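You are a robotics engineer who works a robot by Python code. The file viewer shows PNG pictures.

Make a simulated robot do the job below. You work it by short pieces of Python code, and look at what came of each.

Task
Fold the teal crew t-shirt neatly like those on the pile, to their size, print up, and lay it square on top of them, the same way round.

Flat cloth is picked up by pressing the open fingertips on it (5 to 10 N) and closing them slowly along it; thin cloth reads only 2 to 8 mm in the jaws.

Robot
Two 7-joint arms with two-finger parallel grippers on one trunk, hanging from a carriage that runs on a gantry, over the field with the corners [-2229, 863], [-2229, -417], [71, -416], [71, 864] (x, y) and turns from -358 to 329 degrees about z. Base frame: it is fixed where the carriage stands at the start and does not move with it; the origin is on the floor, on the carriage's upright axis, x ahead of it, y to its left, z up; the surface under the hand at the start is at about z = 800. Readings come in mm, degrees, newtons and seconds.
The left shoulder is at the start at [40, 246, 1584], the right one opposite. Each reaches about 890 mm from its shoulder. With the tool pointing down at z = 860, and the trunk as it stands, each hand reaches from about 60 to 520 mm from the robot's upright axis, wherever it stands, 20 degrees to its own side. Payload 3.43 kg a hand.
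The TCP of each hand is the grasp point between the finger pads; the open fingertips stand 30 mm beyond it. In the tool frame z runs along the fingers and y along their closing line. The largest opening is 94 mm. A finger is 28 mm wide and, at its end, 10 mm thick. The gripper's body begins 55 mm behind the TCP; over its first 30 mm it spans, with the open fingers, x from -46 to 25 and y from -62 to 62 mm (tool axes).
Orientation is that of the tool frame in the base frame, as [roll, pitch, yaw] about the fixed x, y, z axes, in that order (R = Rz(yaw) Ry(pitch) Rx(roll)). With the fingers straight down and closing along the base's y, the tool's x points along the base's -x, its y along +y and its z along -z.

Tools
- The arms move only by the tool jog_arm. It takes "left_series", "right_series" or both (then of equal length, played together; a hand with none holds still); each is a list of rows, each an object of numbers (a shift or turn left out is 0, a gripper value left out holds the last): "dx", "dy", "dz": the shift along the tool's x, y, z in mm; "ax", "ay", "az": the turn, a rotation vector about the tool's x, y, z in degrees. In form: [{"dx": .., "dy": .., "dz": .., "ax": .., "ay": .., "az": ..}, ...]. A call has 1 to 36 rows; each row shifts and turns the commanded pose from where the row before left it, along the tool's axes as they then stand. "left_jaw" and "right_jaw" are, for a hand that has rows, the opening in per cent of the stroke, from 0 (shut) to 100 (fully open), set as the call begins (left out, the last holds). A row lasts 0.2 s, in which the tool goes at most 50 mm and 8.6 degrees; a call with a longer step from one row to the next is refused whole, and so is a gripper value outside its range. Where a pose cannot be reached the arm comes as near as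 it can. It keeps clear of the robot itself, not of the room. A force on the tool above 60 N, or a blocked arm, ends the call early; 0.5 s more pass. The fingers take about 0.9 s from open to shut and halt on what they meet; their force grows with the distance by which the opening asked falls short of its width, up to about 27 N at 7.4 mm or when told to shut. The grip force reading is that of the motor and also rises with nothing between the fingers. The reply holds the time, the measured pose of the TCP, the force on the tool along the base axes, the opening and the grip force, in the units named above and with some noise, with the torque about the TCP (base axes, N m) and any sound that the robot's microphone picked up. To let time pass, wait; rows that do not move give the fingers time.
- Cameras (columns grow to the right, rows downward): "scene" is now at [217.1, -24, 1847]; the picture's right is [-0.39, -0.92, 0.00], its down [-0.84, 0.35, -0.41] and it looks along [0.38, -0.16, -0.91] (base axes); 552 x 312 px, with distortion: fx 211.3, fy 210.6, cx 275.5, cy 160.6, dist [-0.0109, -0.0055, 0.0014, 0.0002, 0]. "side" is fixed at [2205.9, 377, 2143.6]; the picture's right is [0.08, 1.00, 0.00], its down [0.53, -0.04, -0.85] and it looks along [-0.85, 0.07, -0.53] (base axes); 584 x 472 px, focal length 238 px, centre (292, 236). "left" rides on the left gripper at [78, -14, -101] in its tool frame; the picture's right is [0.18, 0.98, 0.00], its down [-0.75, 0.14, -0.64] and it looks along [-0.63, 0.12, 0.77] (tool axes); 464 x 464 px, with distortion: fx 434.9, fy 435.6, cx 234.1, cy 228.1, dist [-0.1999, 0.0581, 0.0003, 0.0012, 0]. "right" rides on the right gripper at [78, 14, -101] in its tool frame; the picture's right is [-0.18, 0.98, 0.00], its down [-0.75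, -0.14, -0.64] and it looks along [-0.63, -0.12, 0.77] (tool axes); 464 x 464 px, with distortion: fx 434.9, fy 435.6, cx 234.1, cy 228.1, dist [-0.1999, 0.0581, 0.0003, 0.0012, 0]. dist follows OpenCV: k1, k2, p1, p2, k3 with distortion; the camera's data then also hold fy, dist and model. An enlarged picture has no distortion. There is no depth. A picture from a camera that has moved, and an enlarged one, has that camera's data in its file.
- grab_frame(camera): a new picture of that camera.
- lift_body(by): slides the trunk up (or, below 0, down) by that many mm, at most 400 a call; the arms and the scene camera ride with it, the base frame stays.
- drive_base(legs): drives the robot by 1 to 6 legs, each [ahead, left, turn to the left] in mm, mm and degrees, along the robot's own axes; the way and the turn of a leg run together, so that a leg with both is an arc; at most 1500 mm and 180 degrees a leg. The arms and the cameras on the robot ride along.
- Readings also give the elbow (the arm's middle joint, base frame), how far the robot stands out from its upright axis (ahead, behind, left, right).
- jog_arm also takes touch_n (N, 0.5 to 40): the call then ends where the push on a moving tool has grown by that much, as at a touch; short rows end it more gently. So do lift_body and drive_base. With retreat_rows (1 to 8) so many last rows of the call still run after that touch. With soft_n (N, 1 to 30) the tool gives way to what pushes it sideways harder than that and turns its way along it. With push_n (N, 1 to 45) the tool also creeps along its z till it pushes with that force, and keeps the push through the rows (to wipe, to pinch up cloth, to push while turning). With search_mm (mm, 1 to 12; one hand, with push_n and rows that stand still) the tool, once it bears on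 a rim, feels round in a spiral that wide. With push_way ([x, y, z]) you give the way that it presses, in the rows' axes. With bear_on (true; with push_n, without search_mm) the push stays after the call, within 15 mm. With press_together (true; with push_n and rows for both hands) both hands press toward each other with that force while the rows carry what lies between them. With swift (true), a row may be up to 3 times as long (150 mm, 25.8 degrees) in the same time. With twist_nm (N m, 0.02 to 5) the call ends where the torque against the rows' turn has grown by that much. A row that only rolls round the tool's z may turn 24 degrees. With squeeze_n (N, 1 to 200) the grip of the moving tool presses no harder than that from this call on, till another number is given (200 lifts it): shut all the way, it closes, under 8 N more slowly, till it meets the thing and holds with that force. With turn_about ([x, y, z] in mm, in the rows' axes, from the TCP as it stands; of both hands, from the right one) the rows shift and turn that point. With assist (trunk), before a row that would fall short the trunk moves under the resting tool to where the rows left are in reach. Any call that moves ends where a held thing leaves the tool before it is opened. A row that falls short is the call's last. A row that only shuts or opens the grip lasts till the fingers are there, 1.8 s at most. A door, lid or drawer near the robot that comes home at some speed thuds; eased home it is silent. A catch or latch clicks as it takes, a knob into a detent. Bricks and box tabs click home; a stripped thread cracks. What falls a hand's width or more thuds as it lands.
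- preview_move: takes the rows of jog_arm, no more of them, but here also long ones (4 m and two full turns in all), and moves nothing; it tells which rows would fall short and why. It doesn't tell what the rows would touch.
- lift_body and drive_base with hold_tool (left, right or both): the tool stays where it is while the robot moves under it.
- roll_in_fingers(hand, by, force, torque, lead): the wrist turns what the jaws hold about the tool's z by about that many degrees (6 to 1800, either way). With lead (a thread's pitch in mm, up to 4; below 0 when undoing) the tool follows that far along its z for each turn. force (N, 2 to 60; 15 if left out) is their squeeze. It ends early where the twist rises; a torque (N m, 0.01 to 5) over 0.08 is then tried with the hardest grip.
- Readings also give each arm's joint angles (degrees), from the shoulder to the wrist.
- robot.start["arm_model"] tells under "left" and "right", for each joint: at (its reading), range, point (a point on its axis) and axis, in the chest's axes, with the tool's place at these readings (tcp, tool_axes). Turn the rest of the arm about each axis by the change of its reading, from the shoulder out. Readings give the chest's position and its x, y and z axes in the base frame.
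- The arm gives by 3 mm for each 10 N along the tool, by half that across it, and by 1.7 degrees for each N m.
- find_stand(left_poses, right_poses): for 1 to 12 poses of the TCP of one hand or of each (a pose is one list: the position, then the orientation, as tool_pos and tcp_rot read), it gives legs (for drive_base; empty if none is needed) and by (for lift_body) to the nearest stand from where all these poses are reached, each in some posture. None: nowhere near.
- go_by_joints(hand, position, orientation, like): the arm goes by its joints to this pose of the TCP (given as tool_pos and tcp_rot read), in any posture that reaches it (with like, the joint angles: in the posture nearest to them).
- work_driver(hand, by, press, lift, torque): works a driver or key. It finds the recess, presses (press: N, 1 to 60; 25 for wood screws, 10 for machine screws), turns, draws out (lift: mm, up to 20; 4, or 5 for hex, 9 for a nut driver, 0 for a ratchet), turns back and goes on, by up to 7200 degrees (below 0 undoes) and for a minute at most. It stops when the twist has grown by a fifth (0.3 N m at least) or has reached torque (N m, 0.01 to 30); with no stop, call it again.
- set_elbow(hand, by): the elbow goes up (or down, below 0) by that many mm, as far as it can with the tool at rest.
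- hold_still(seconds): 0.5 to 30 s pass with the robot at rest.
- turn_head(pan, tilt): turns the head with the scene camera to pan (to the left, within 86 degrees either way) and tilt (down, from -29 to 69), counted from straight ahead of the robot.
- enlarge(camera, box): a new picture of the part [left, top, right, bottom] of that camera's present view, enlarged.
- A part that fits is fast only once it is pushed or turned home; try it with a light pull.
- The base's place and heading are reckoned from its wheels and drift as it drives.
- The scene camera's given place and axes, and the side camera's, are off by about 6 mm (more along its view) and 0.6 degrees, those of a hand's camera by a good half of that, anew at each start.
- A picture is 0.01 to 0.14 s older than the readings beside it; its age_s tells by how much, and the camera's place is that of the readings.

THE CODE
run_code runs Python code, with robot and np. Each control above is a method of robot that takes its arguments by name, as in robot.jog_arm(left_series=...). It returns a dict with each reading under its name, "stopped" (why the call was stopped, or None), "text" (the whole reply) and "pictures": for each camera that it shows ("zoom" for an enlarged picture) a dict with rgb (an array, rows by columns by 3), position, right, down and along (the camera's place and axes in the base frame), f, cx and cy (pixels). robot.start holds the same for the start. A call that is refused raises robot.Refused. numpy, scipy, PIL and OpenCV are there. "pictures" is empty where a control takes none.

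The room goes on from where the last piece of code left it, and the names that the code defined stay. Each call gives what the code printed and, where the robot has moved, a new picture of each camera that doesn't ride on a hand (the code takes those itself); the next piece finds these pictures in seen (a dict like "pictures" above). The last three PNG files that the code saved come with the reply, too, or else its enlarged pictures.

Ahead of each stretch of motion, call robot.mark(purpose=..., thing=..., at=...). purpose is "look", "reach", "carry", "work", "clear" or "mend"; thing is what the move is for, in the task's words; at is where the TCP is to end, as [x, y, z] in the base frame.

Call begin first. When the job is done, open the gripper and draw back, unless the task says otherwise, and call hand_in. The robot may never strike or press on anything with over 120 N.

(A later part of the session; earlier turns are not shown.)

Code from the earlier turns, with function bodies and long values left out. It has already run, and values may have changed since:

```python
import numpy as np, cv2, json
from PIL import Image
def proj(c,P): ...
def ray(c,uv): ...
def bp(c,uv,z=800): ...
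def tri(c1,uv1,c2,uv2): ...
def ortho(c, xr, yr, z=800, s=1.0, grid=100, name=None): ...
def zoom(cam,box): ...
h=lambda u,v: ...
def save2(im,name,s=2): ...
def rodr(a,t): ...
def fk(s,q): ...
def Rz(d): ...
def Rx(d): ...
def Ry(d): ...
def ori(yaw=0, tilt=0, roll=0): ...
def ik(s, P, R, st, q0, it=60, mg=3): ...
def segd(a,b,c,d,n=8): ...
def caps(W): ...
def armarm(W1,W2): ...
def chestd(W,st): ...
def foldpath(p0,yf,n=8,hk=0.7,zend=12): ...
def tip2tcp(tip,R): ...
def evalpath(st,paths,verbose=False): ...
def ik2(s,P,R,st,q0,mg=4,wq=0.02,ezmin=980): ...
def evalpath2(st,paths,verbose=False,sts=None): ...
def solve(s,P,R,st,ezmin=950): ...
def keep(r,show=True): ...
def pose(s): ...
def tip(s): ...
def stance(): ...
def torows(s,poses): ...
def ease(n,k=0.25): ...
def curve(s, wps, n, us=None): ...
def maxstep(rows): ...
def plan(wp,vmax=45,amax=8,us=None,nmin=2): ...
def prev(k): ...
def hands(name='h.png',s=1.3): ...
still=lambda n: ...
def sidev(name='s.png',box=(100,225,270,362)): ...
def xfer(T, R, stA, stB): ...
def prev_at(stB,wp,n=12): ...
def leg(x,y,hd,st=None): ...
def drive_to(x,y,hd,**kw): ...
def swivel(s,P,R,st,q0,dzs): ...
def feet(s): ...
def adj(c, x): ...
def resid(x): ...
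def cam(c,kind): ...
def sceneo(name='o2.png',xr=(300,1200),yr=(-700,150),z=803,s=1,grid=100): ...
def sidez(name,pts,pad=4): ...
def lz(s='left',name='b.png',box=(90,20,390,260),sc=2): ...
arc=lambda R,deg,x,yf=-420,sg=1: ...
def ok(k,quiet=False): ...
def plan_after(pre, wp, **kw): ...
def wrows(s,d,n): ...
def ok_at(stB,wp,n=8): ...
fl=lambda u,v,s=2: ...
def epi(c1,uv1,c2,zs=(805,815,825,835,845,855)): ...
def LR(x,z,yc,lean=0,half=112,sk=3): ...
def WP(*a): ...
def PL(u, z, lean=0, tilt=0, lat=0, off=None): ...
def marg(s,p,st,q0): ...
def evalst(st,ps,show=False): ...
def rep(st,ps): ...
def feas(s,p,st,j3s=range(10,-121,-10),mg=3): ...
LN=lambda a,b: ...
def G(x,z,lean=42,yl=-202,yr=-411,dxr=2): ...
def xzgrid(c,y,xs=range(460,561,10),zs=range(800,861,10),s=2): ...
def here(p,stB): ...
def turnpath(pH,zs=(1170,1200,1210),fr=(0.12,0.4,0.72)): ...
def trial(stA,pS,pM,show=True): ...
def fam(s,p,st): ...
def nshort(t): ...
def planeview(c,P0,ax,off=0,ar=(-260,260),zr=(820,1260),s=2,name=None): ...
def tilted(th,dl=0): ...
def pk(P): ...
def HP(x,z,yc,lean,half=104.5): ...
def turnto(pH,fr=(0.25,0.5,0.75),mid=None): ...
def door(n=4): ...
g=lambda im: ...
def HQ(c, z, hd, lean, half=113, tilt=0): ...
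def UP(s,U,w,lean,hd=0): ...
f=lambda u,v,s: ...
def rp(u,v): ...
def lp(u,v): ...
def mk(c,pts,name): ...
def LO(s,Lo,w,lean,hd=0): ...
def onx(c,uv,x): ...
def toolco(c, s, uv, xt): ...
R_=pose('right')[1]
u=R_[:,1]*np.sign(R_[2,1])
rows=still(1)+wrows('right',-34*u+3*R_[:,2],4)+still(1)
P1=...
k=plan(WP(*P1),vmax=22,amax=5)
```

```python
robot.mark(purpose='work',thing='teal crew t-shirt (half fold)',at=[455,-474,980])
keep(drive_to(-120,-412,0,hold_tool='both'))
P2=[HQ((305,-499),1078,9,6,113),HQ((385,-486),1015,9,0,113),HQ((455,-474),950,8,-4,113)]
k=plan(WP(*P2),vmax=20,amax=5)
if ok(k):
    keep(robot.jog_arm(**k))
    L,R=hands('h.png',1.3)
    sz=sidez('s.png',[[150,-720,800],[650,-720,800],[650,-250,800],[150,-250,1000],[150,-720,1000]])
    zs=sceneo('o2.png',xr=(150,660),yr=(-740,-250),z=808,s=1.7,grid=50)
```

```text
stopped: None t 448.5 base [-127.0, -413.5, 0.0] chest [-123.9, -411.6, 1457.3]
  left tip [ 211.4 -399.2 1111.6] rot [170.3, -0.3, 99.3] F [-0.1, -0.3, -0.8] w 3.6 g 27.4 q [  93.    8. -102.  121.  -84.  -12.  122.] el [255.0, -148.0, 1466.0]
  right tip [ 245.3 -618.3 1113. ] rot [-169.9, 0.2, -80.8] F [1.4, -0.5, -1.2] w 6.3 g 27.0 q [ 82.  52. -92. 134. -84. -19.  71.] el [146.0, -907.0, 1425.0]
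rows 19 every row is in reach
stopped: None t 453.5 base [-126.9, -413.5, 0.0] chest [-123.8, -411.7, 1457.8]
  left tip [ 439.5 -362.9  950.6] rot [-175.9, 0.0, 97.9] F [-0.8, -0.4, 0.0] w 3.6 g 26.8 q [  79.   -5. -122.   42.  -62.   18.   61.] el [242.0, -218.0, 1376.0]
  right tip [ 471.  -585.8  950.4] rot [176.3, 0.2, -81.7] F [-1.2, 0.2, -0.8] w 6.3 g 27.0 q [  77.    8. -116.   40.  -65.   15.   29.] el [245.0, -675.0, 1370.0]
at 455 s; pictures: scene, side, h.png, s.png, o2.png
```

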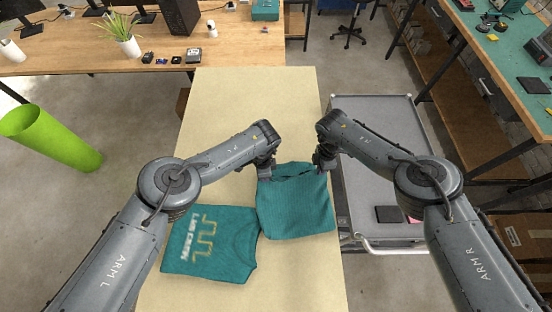

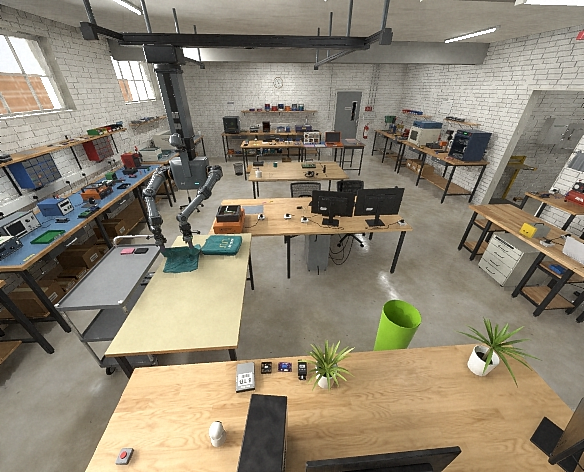

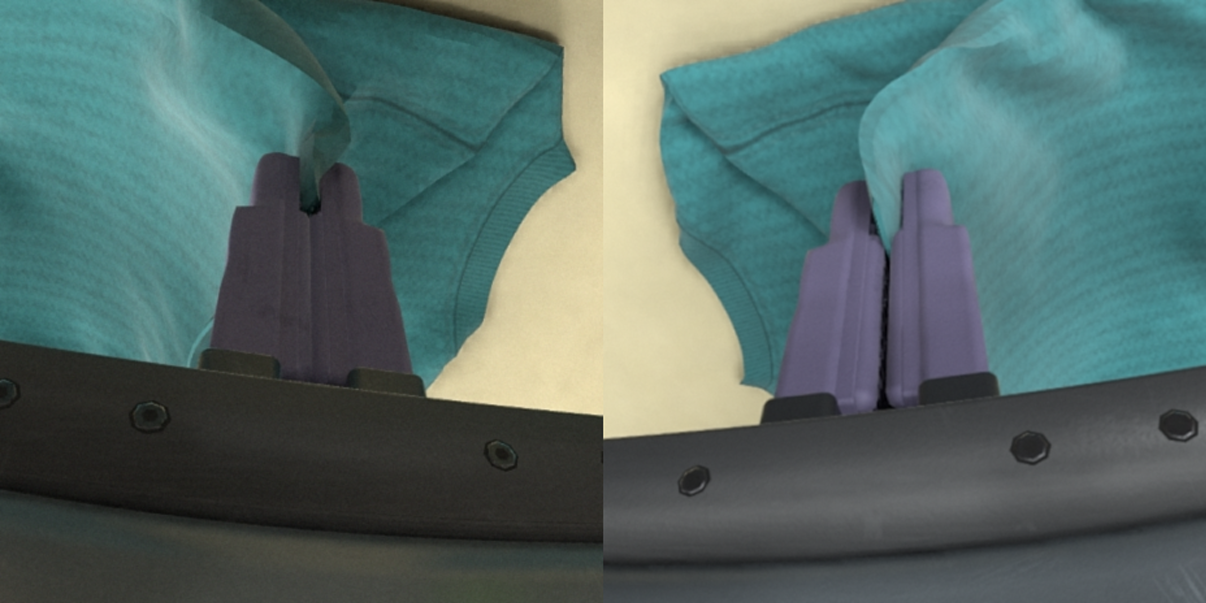

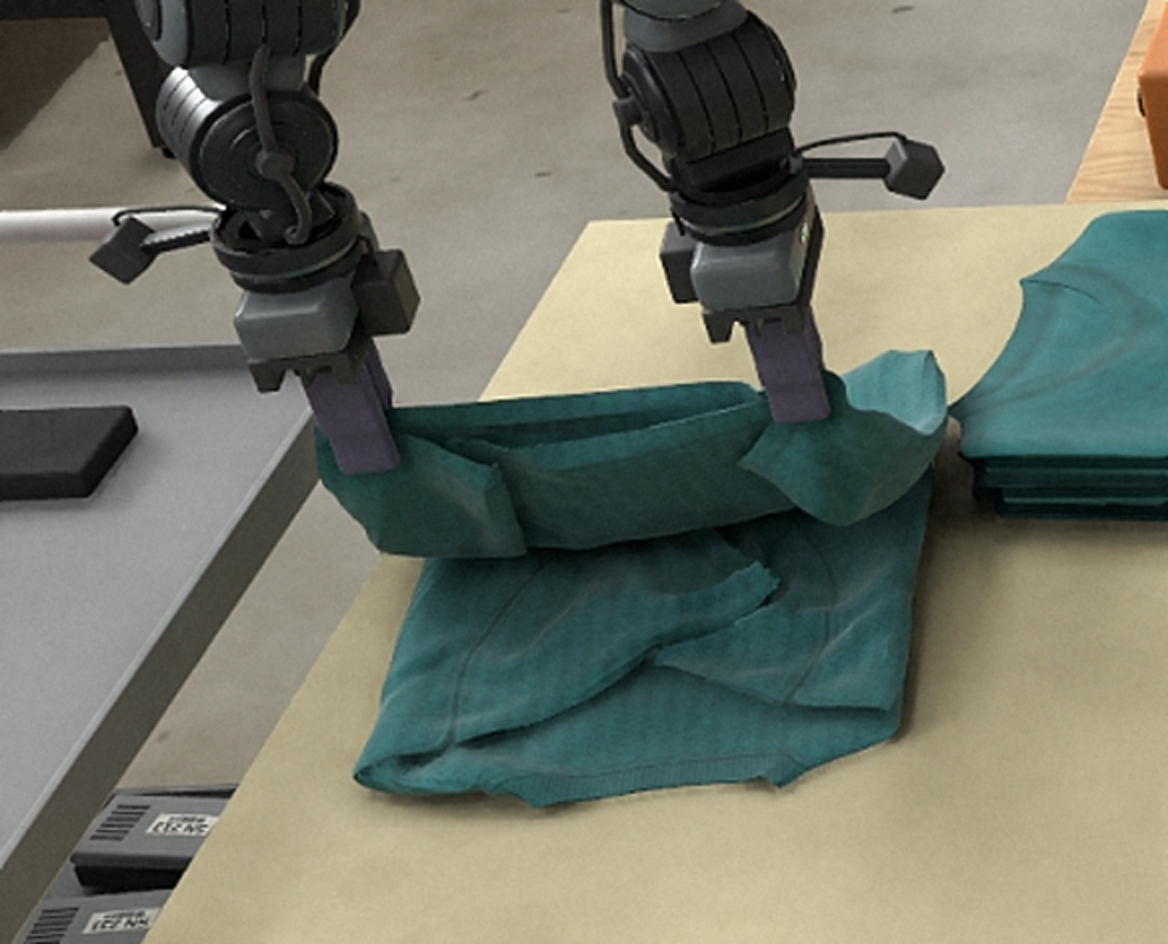

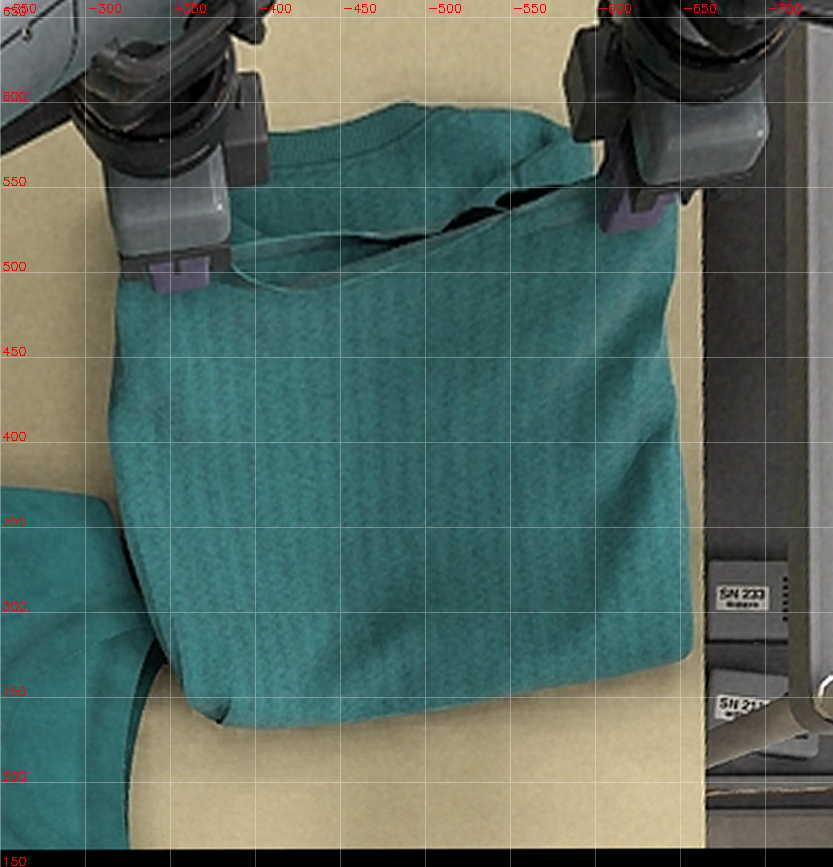

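```python
s1=sidez('a.png',[[230,-450,800],[580,-450,800],[580,-280,800],[230,-280,950],[230,-450,950]])
c=cam(robot.grab_frame(camera='scene')['pictures']['scene'],'scene')
uv=proj(c,[[200,-270,800],[560,-470,800],[200,-470,800],[560,-270,900]]); lo=uv.min(0); hi=uv.max(0)
z1=cam(zoom('scene',[lo[0],lo[1],hi[0],hi[1]]),'scene'); save2(g(z1['rgb']),'b.png',2)
save2(g(L['rgb']),'c.png',2)
```

```text
at 455 s; pictures: a.png, b.png, c.png
```

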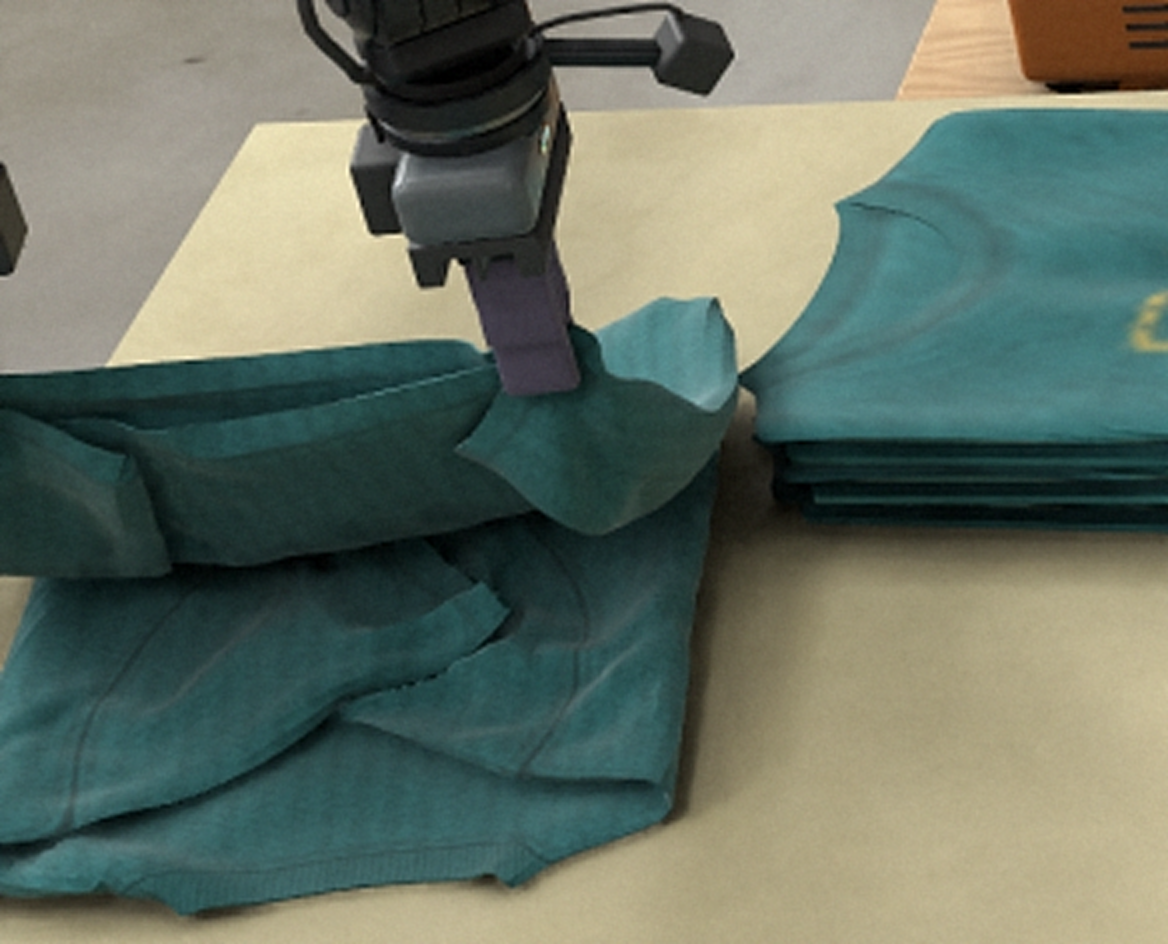

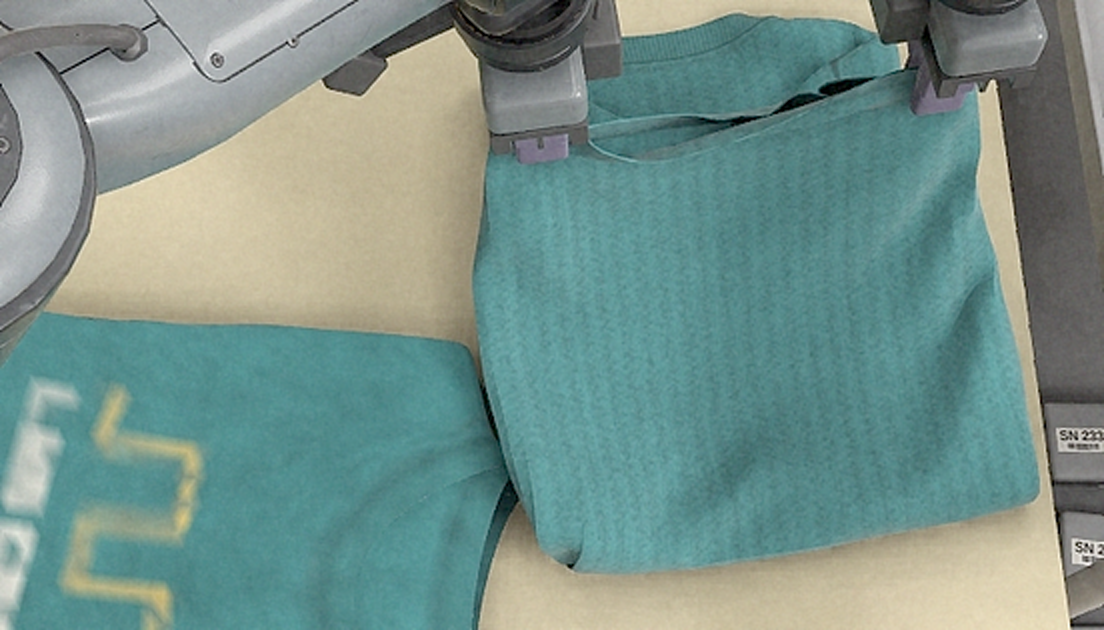

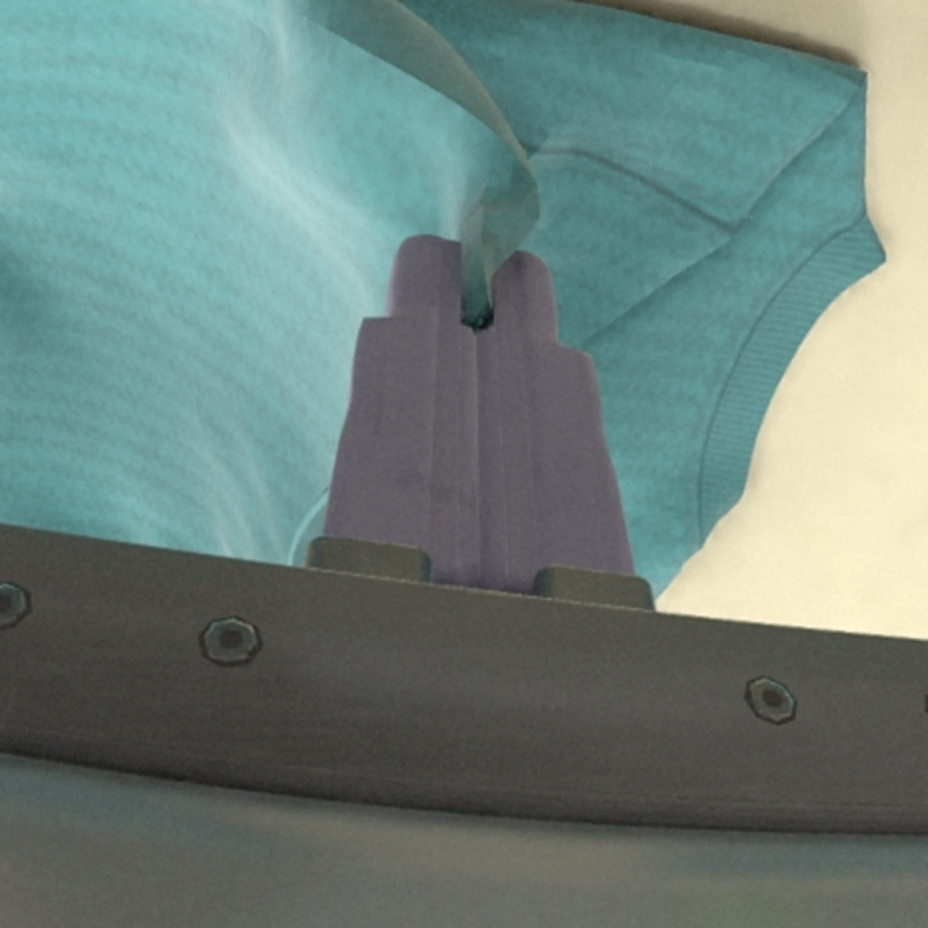

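```python
keep(drive_to(58,-412,0,hold_tool='both'))
keep(robot.lift_body(by=-45))
L,R=hands('h.png',1.3)
a=ortho(L,(440,640),(-460,-280),z=805,s=3,grid=20); b=ortho(R,(440,640),(-640,-460),z=805,s=3,grid=20)
Image.fromarray(g(np.hstack([a,b]))).save('a.png')
zs=sceneo('o2.png',xr=(150,660),yr=(-740,-250),z=808,s=1.7,grid=50)
```

```text
stopped: None t 459.6 base [54.8, -411.7, -0.0] chest [58.6, -411.9, 1456.5]
  left tip [ 440.4 -363.1  950.5] rot [-175.9, 0.0, 97.7] F [0.1, 0.0, -2.2] w 3.6 g 27.0 q [  80.   14. -116.   94.  -62.   -8.   88.] el [427.0, -113.0, 1384.0]
  right tip [ 471.4 -586.5  950.4] rot [176.0, 0.2, -81.9] F [1.8, 1.1, 0.4] w 6.3 g 27.2 q [  76.   33. -110.   96.  -66.  -11.   55.] el [388.0, -816.0, 1375.0]
stopped: None t 461.2 base [54.7, -411.7, -0.0] chest [58.6, -411.9, 1411.6]
  left tip [ 440.7 -363.1  905.7] rot [-175.9, 0.0, 97.8] F [0.0, -1.0, -0.2] w 3.6 g 26.9 q [  80.   14. -116.   94.  -62.   -8.   88.] el [427.0, -113.0, 1338.0]
  right tip [ 471.6 -586.5  905.4] rot [176.0, 0.3, -82.0] F [0.4, 0.4, -1.6] w 6.3 g 27.5 q [  76.   33. -110.   96.  -66.  -11.   55.] el [388.0, -816.0, 1331.0]
at 464 s; pictures: scene, side, h.png, a.png, o2.png
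```

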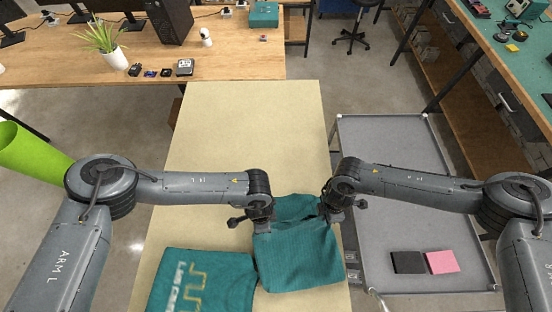

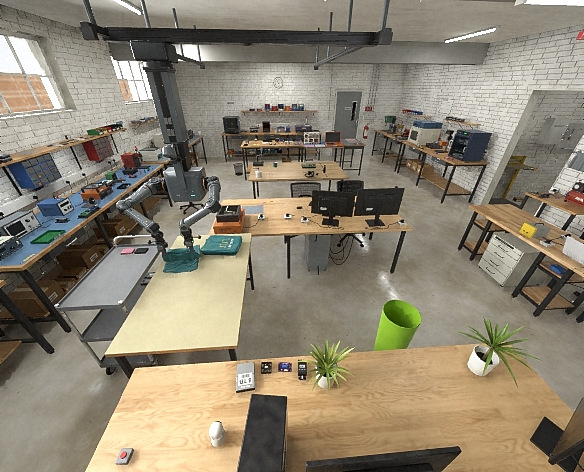

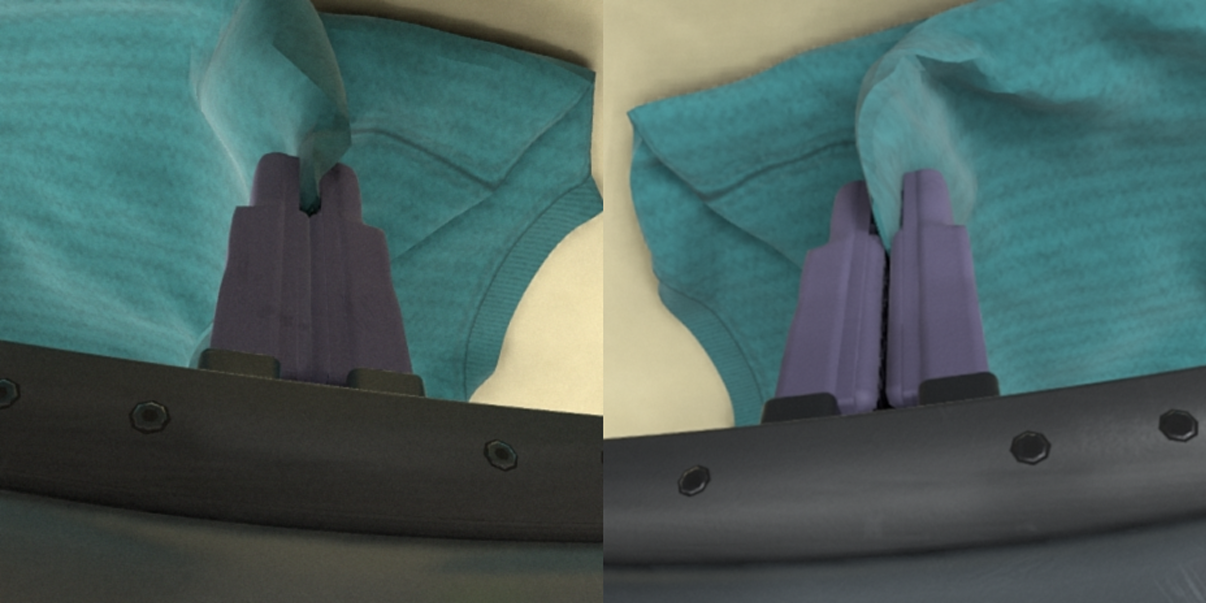

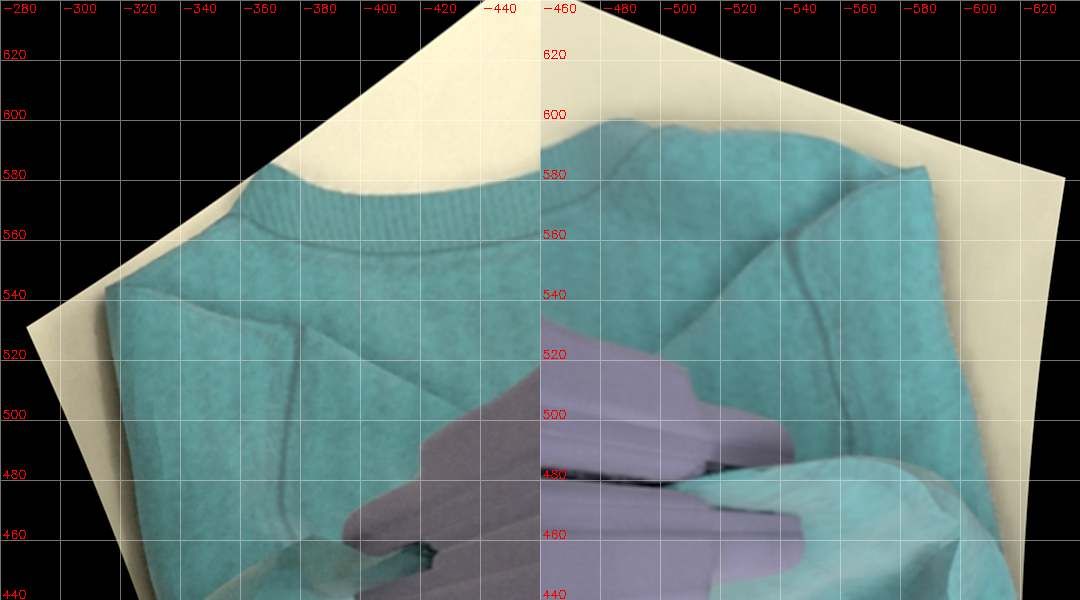

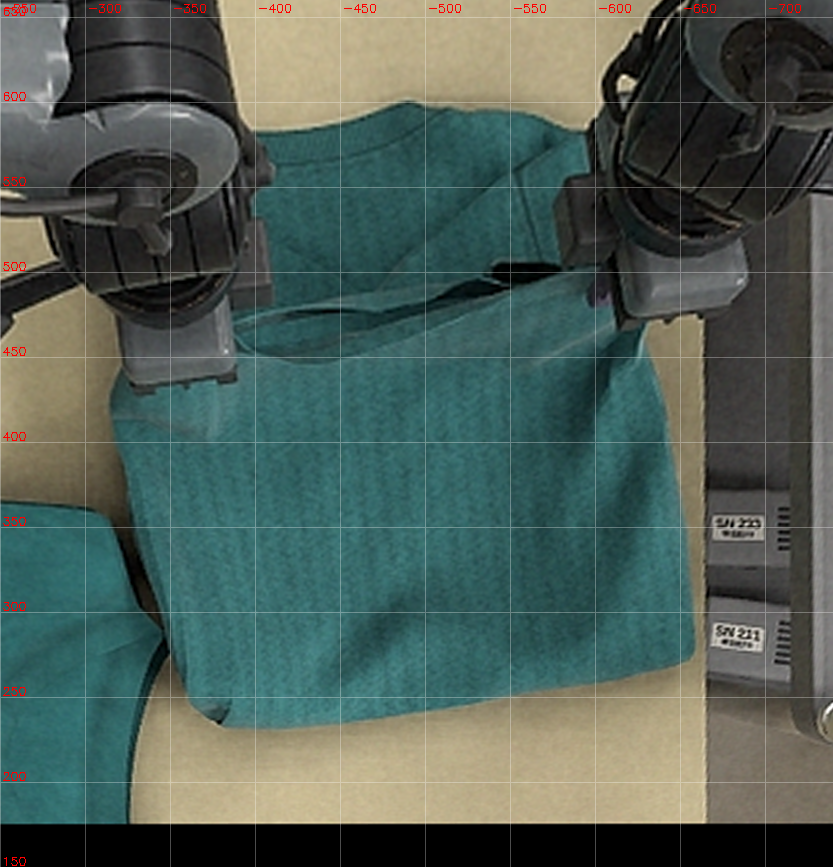

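```python
robot.mark(purpose='work',thing='teal crew t-shirt (half fold)',at=[547,-455,858])
P3=[HQ((500,-463),878,8.2,-6,113),HQ((528,-458),848,8.3,-8,113),HQ((542,-455.5),828,8.3,-9,113)]
k=plan(WP(*P3),vmax=12,amax=5)
if ok(k):
    keep(robot.jog_arm(**k))
    L,R=hands('h.png',1.3)
    sz=sidez('s.png',[[200,-700,800],[650,-700,800],[650,-270,800],[200,-270,900],[200,-700,900]])
    zs=sceneo('o2.png',xr=(150,660),yr=(-740,-250),z=812,s=1.7,grid=50)
```

```text
rows 13 every row is in reach
stopped: None t 467.5 base [54.7, -411.7, -0.0] chest [58.3, -411.9, 1411.6]
  left tip [ 524.9 -344.   827.8] rot [-171.0, 0.0, 98.0] F [-1.0, 0.0, -0.1] w 3.6 g 27.2 q [  72.    5. -120.   59.  -57.    8.   66.] el [417.0, -164.0, 1291.0]
  right tip [ 557.5 -567.4  827.8] rot [171.0, -0.1, -81.5] F [-0.3, -0.7, 1.9] w 6.3 g 27.2 q [  69.   12. -114.   52.  -63.    5.   36.] el [410.0, -698.0, 1281.0]
at 471 s; pictures: scene, side, h.png, s.png, o2.png
```

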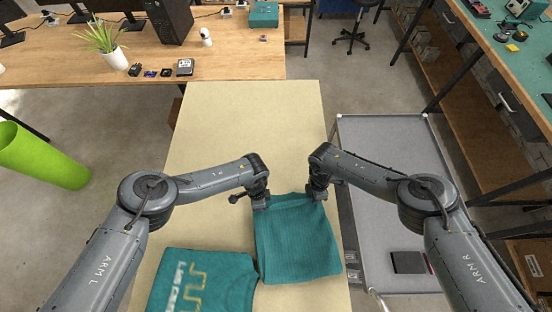

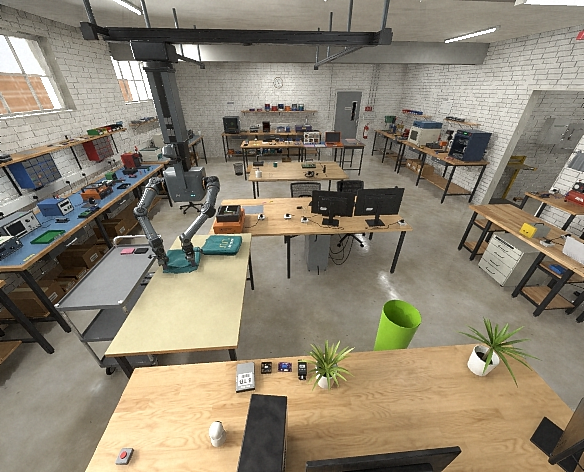

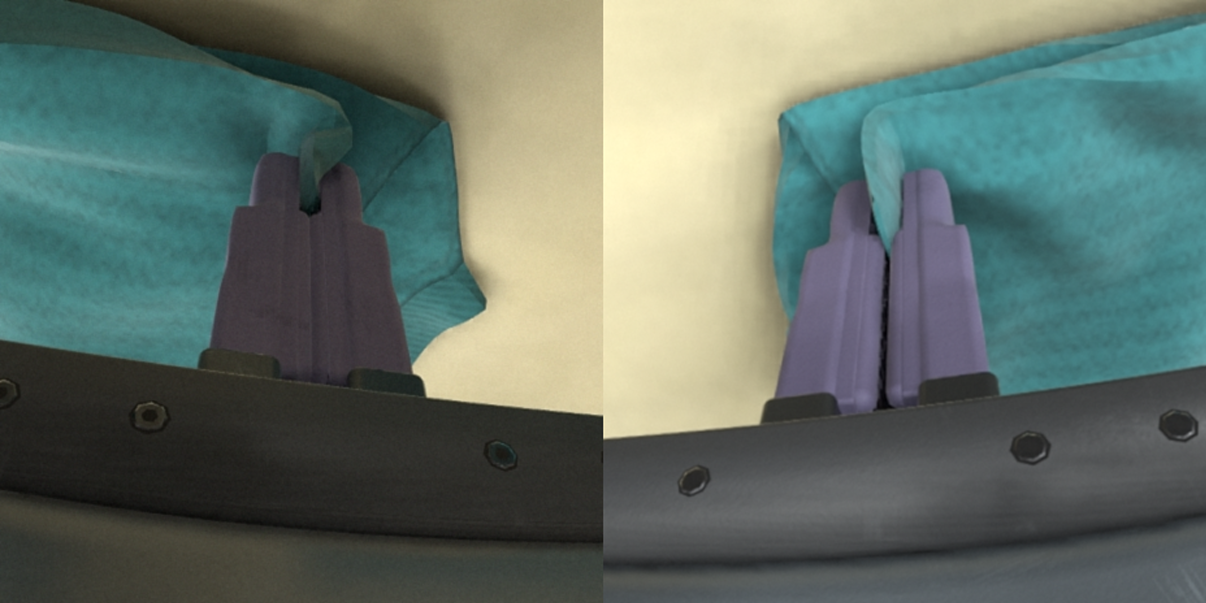

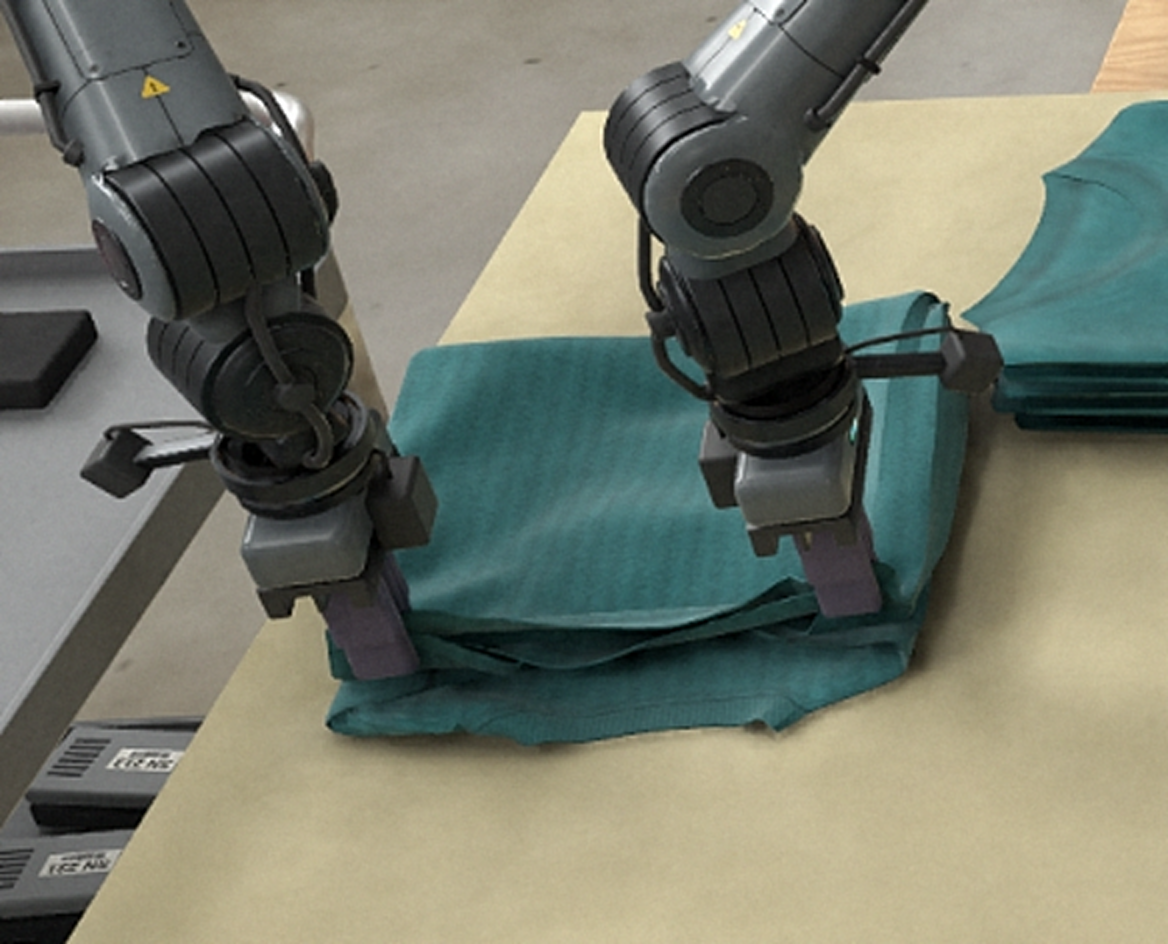

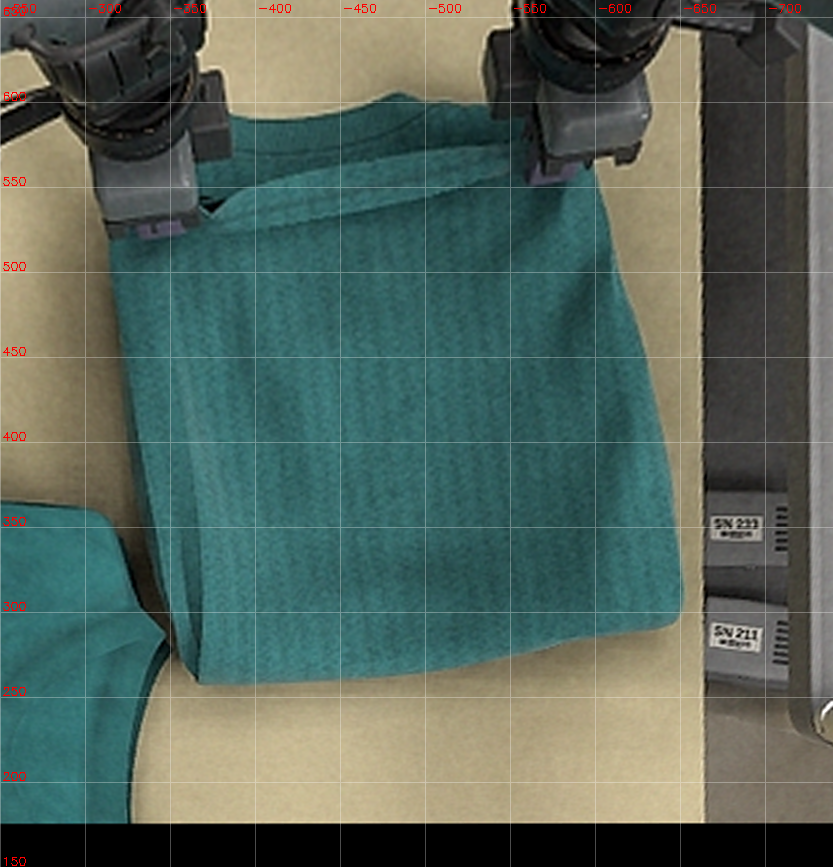

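```python
k=plan(WP(HQ((540,-455.8),822,8.3,-9,113)),vmax=4,amax=5)
if ok(k):
    keep(robot.jog_arm(**k),show=False)
    robot.mark(purpose='reach',thing='teal crew t-shirt (shoulder corners, all layers)',at=[565,-452,856])
    k=plan_after({'left':still(3),'right':still(3)},WP(HQ((552,-454),828,8.3,-9,109),HQ((562,-452.5),829,8.3,-9,104)),vmax=8,amax=5)
    if ok(k):
        keep(robot.jog_arm(**k,left_jaw=76,right_jaw=76,squeeze_n=200))
        L,R=hands('h.png',1.3)
        sz=sidez('s.png',[[400,-650,800],[650,-650,800],[650,-280,800],[400,-280,900],[400,-650,900]])
        zs=sceneo('o2.png',xr=(150,660),yr=(-740,-250),z=812,s=1.7,grid=50)
```

```text
rows 2 every row is in reach
rows 7 every row is in reach
stopped: None t 478.9 base [54.7, -411.7, -0.0] chest [58.4, -411.8, 1411.6]
  left tip [ 546.5 -349.4  828.1] rot [-171.0, 0.0, 98.5] F [-0.8, 0.3, -1.5] w 71.2 g 0.0 q [  71.    1. -121.   50.  -58.   12.   64.] el [415.0, -187.0, 1287.0]
  right tip [ 576.7 -554.8  829.2] rot [171.1, -0.1, -81.8] F [-0.3, 0.3, 0.4] w 71.7 g 0.1 q [  69.    6. -115.   42.  -64.    9.   33.] el [411.0, -666.0, 1277.0]
at 479 s; pictures: scene, side, h.png, s.png, o2.png
```

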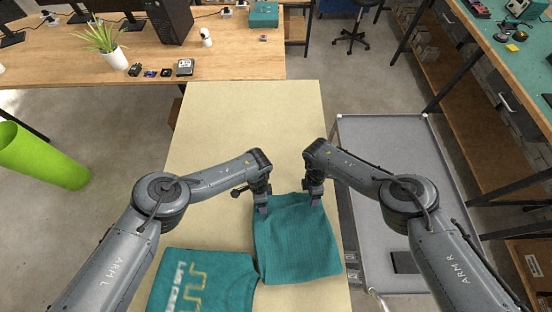

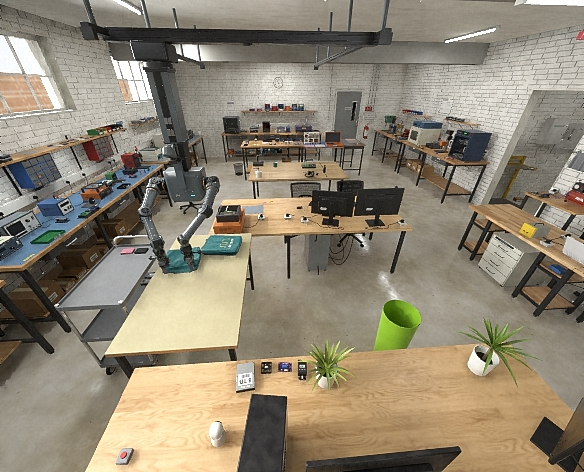

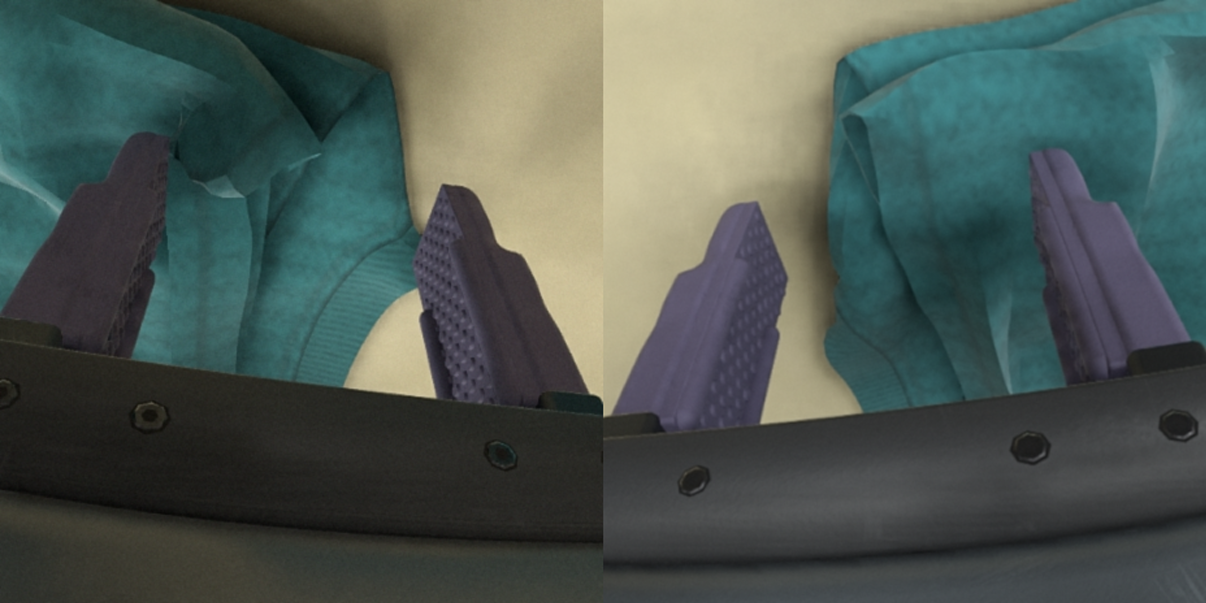

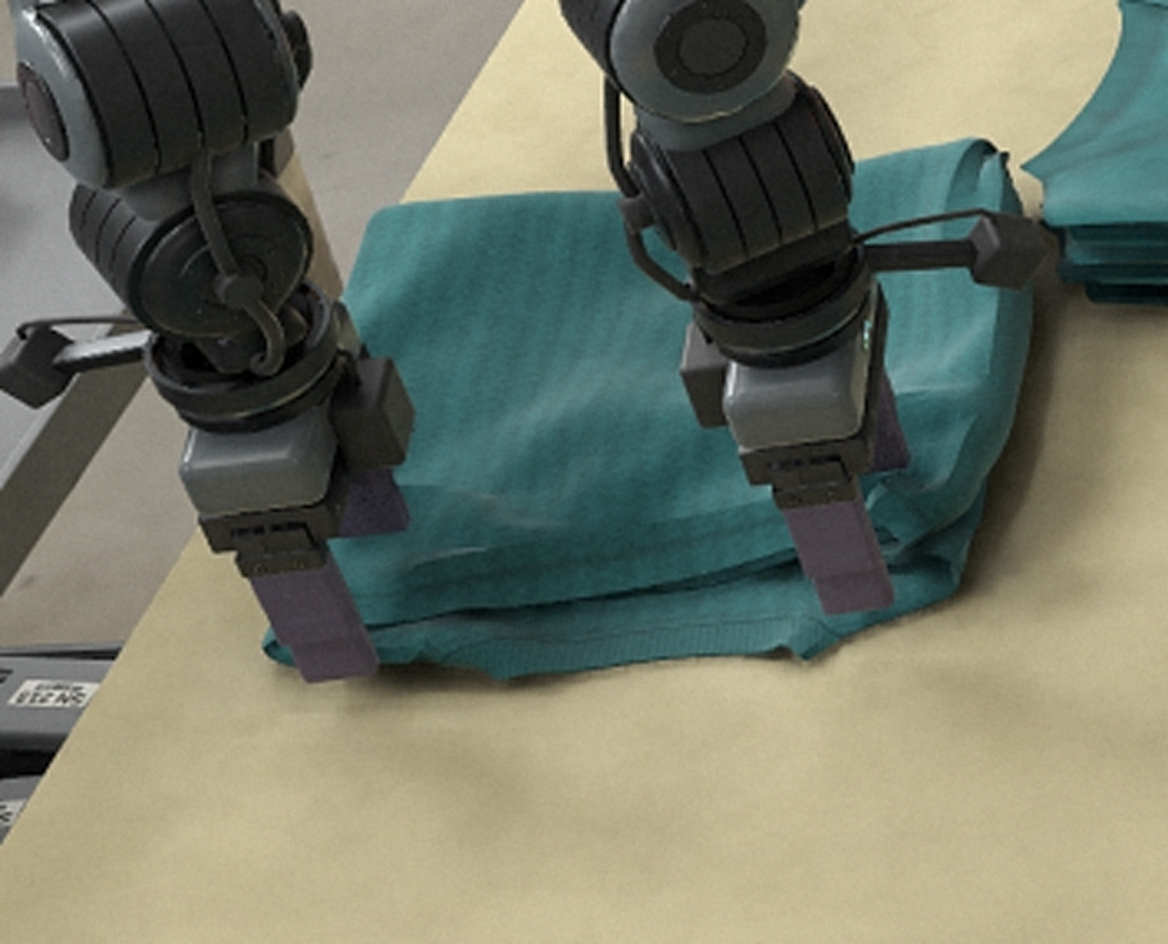

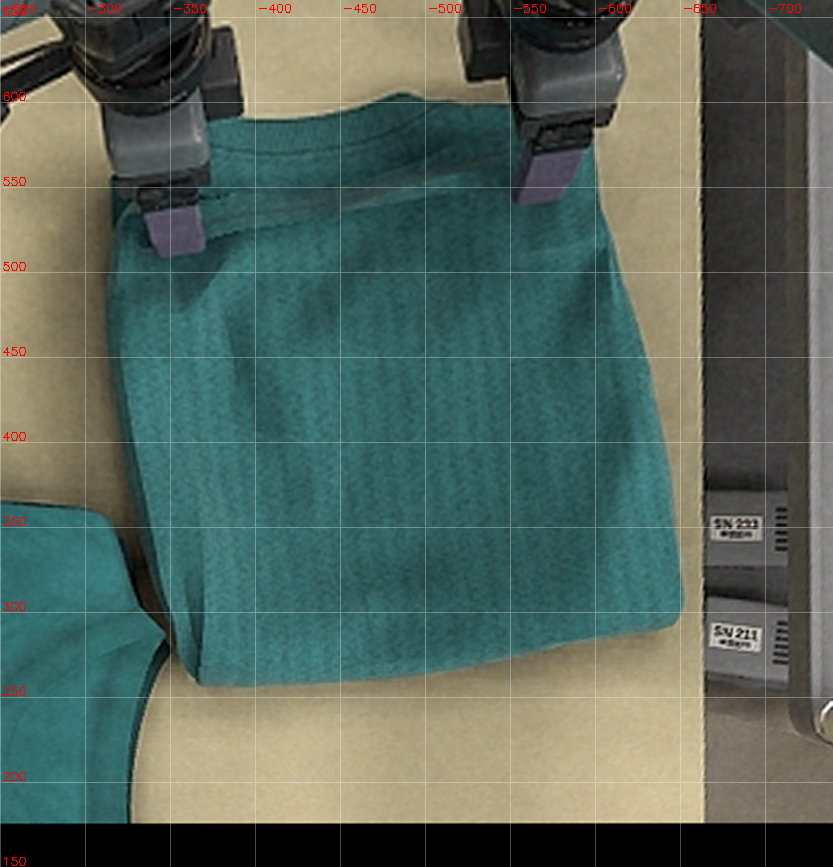

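```python
a=zoom('left',[90,0,370,280]); b=zoom('right',[90,0,370,280])
save2(np.hstack([g(a['rgb']),g(b['rgb'])]),'a.png',1.45)
oa=ortho(L,(470,630),(-420,-290),z=803,s=4,grid=20); ob=ortho(R,(470,630),(-620,-490),z=803,s=4,grid=20)
Image.fromarray(g(np.hstack([oa,ob]))).save('b.png')
oa=ortho(L,(470,630),(-420,-290),z=822,s=4,grid=20); ob=ortho(R,(470,630),(-620,-490),z=822,s=4,grid=20)
Image.fromarray(g(np.hstack([oa,ob]))).save('c.png')
```

```text
at 479 s; pictures: a.png, b.png, c.png
```

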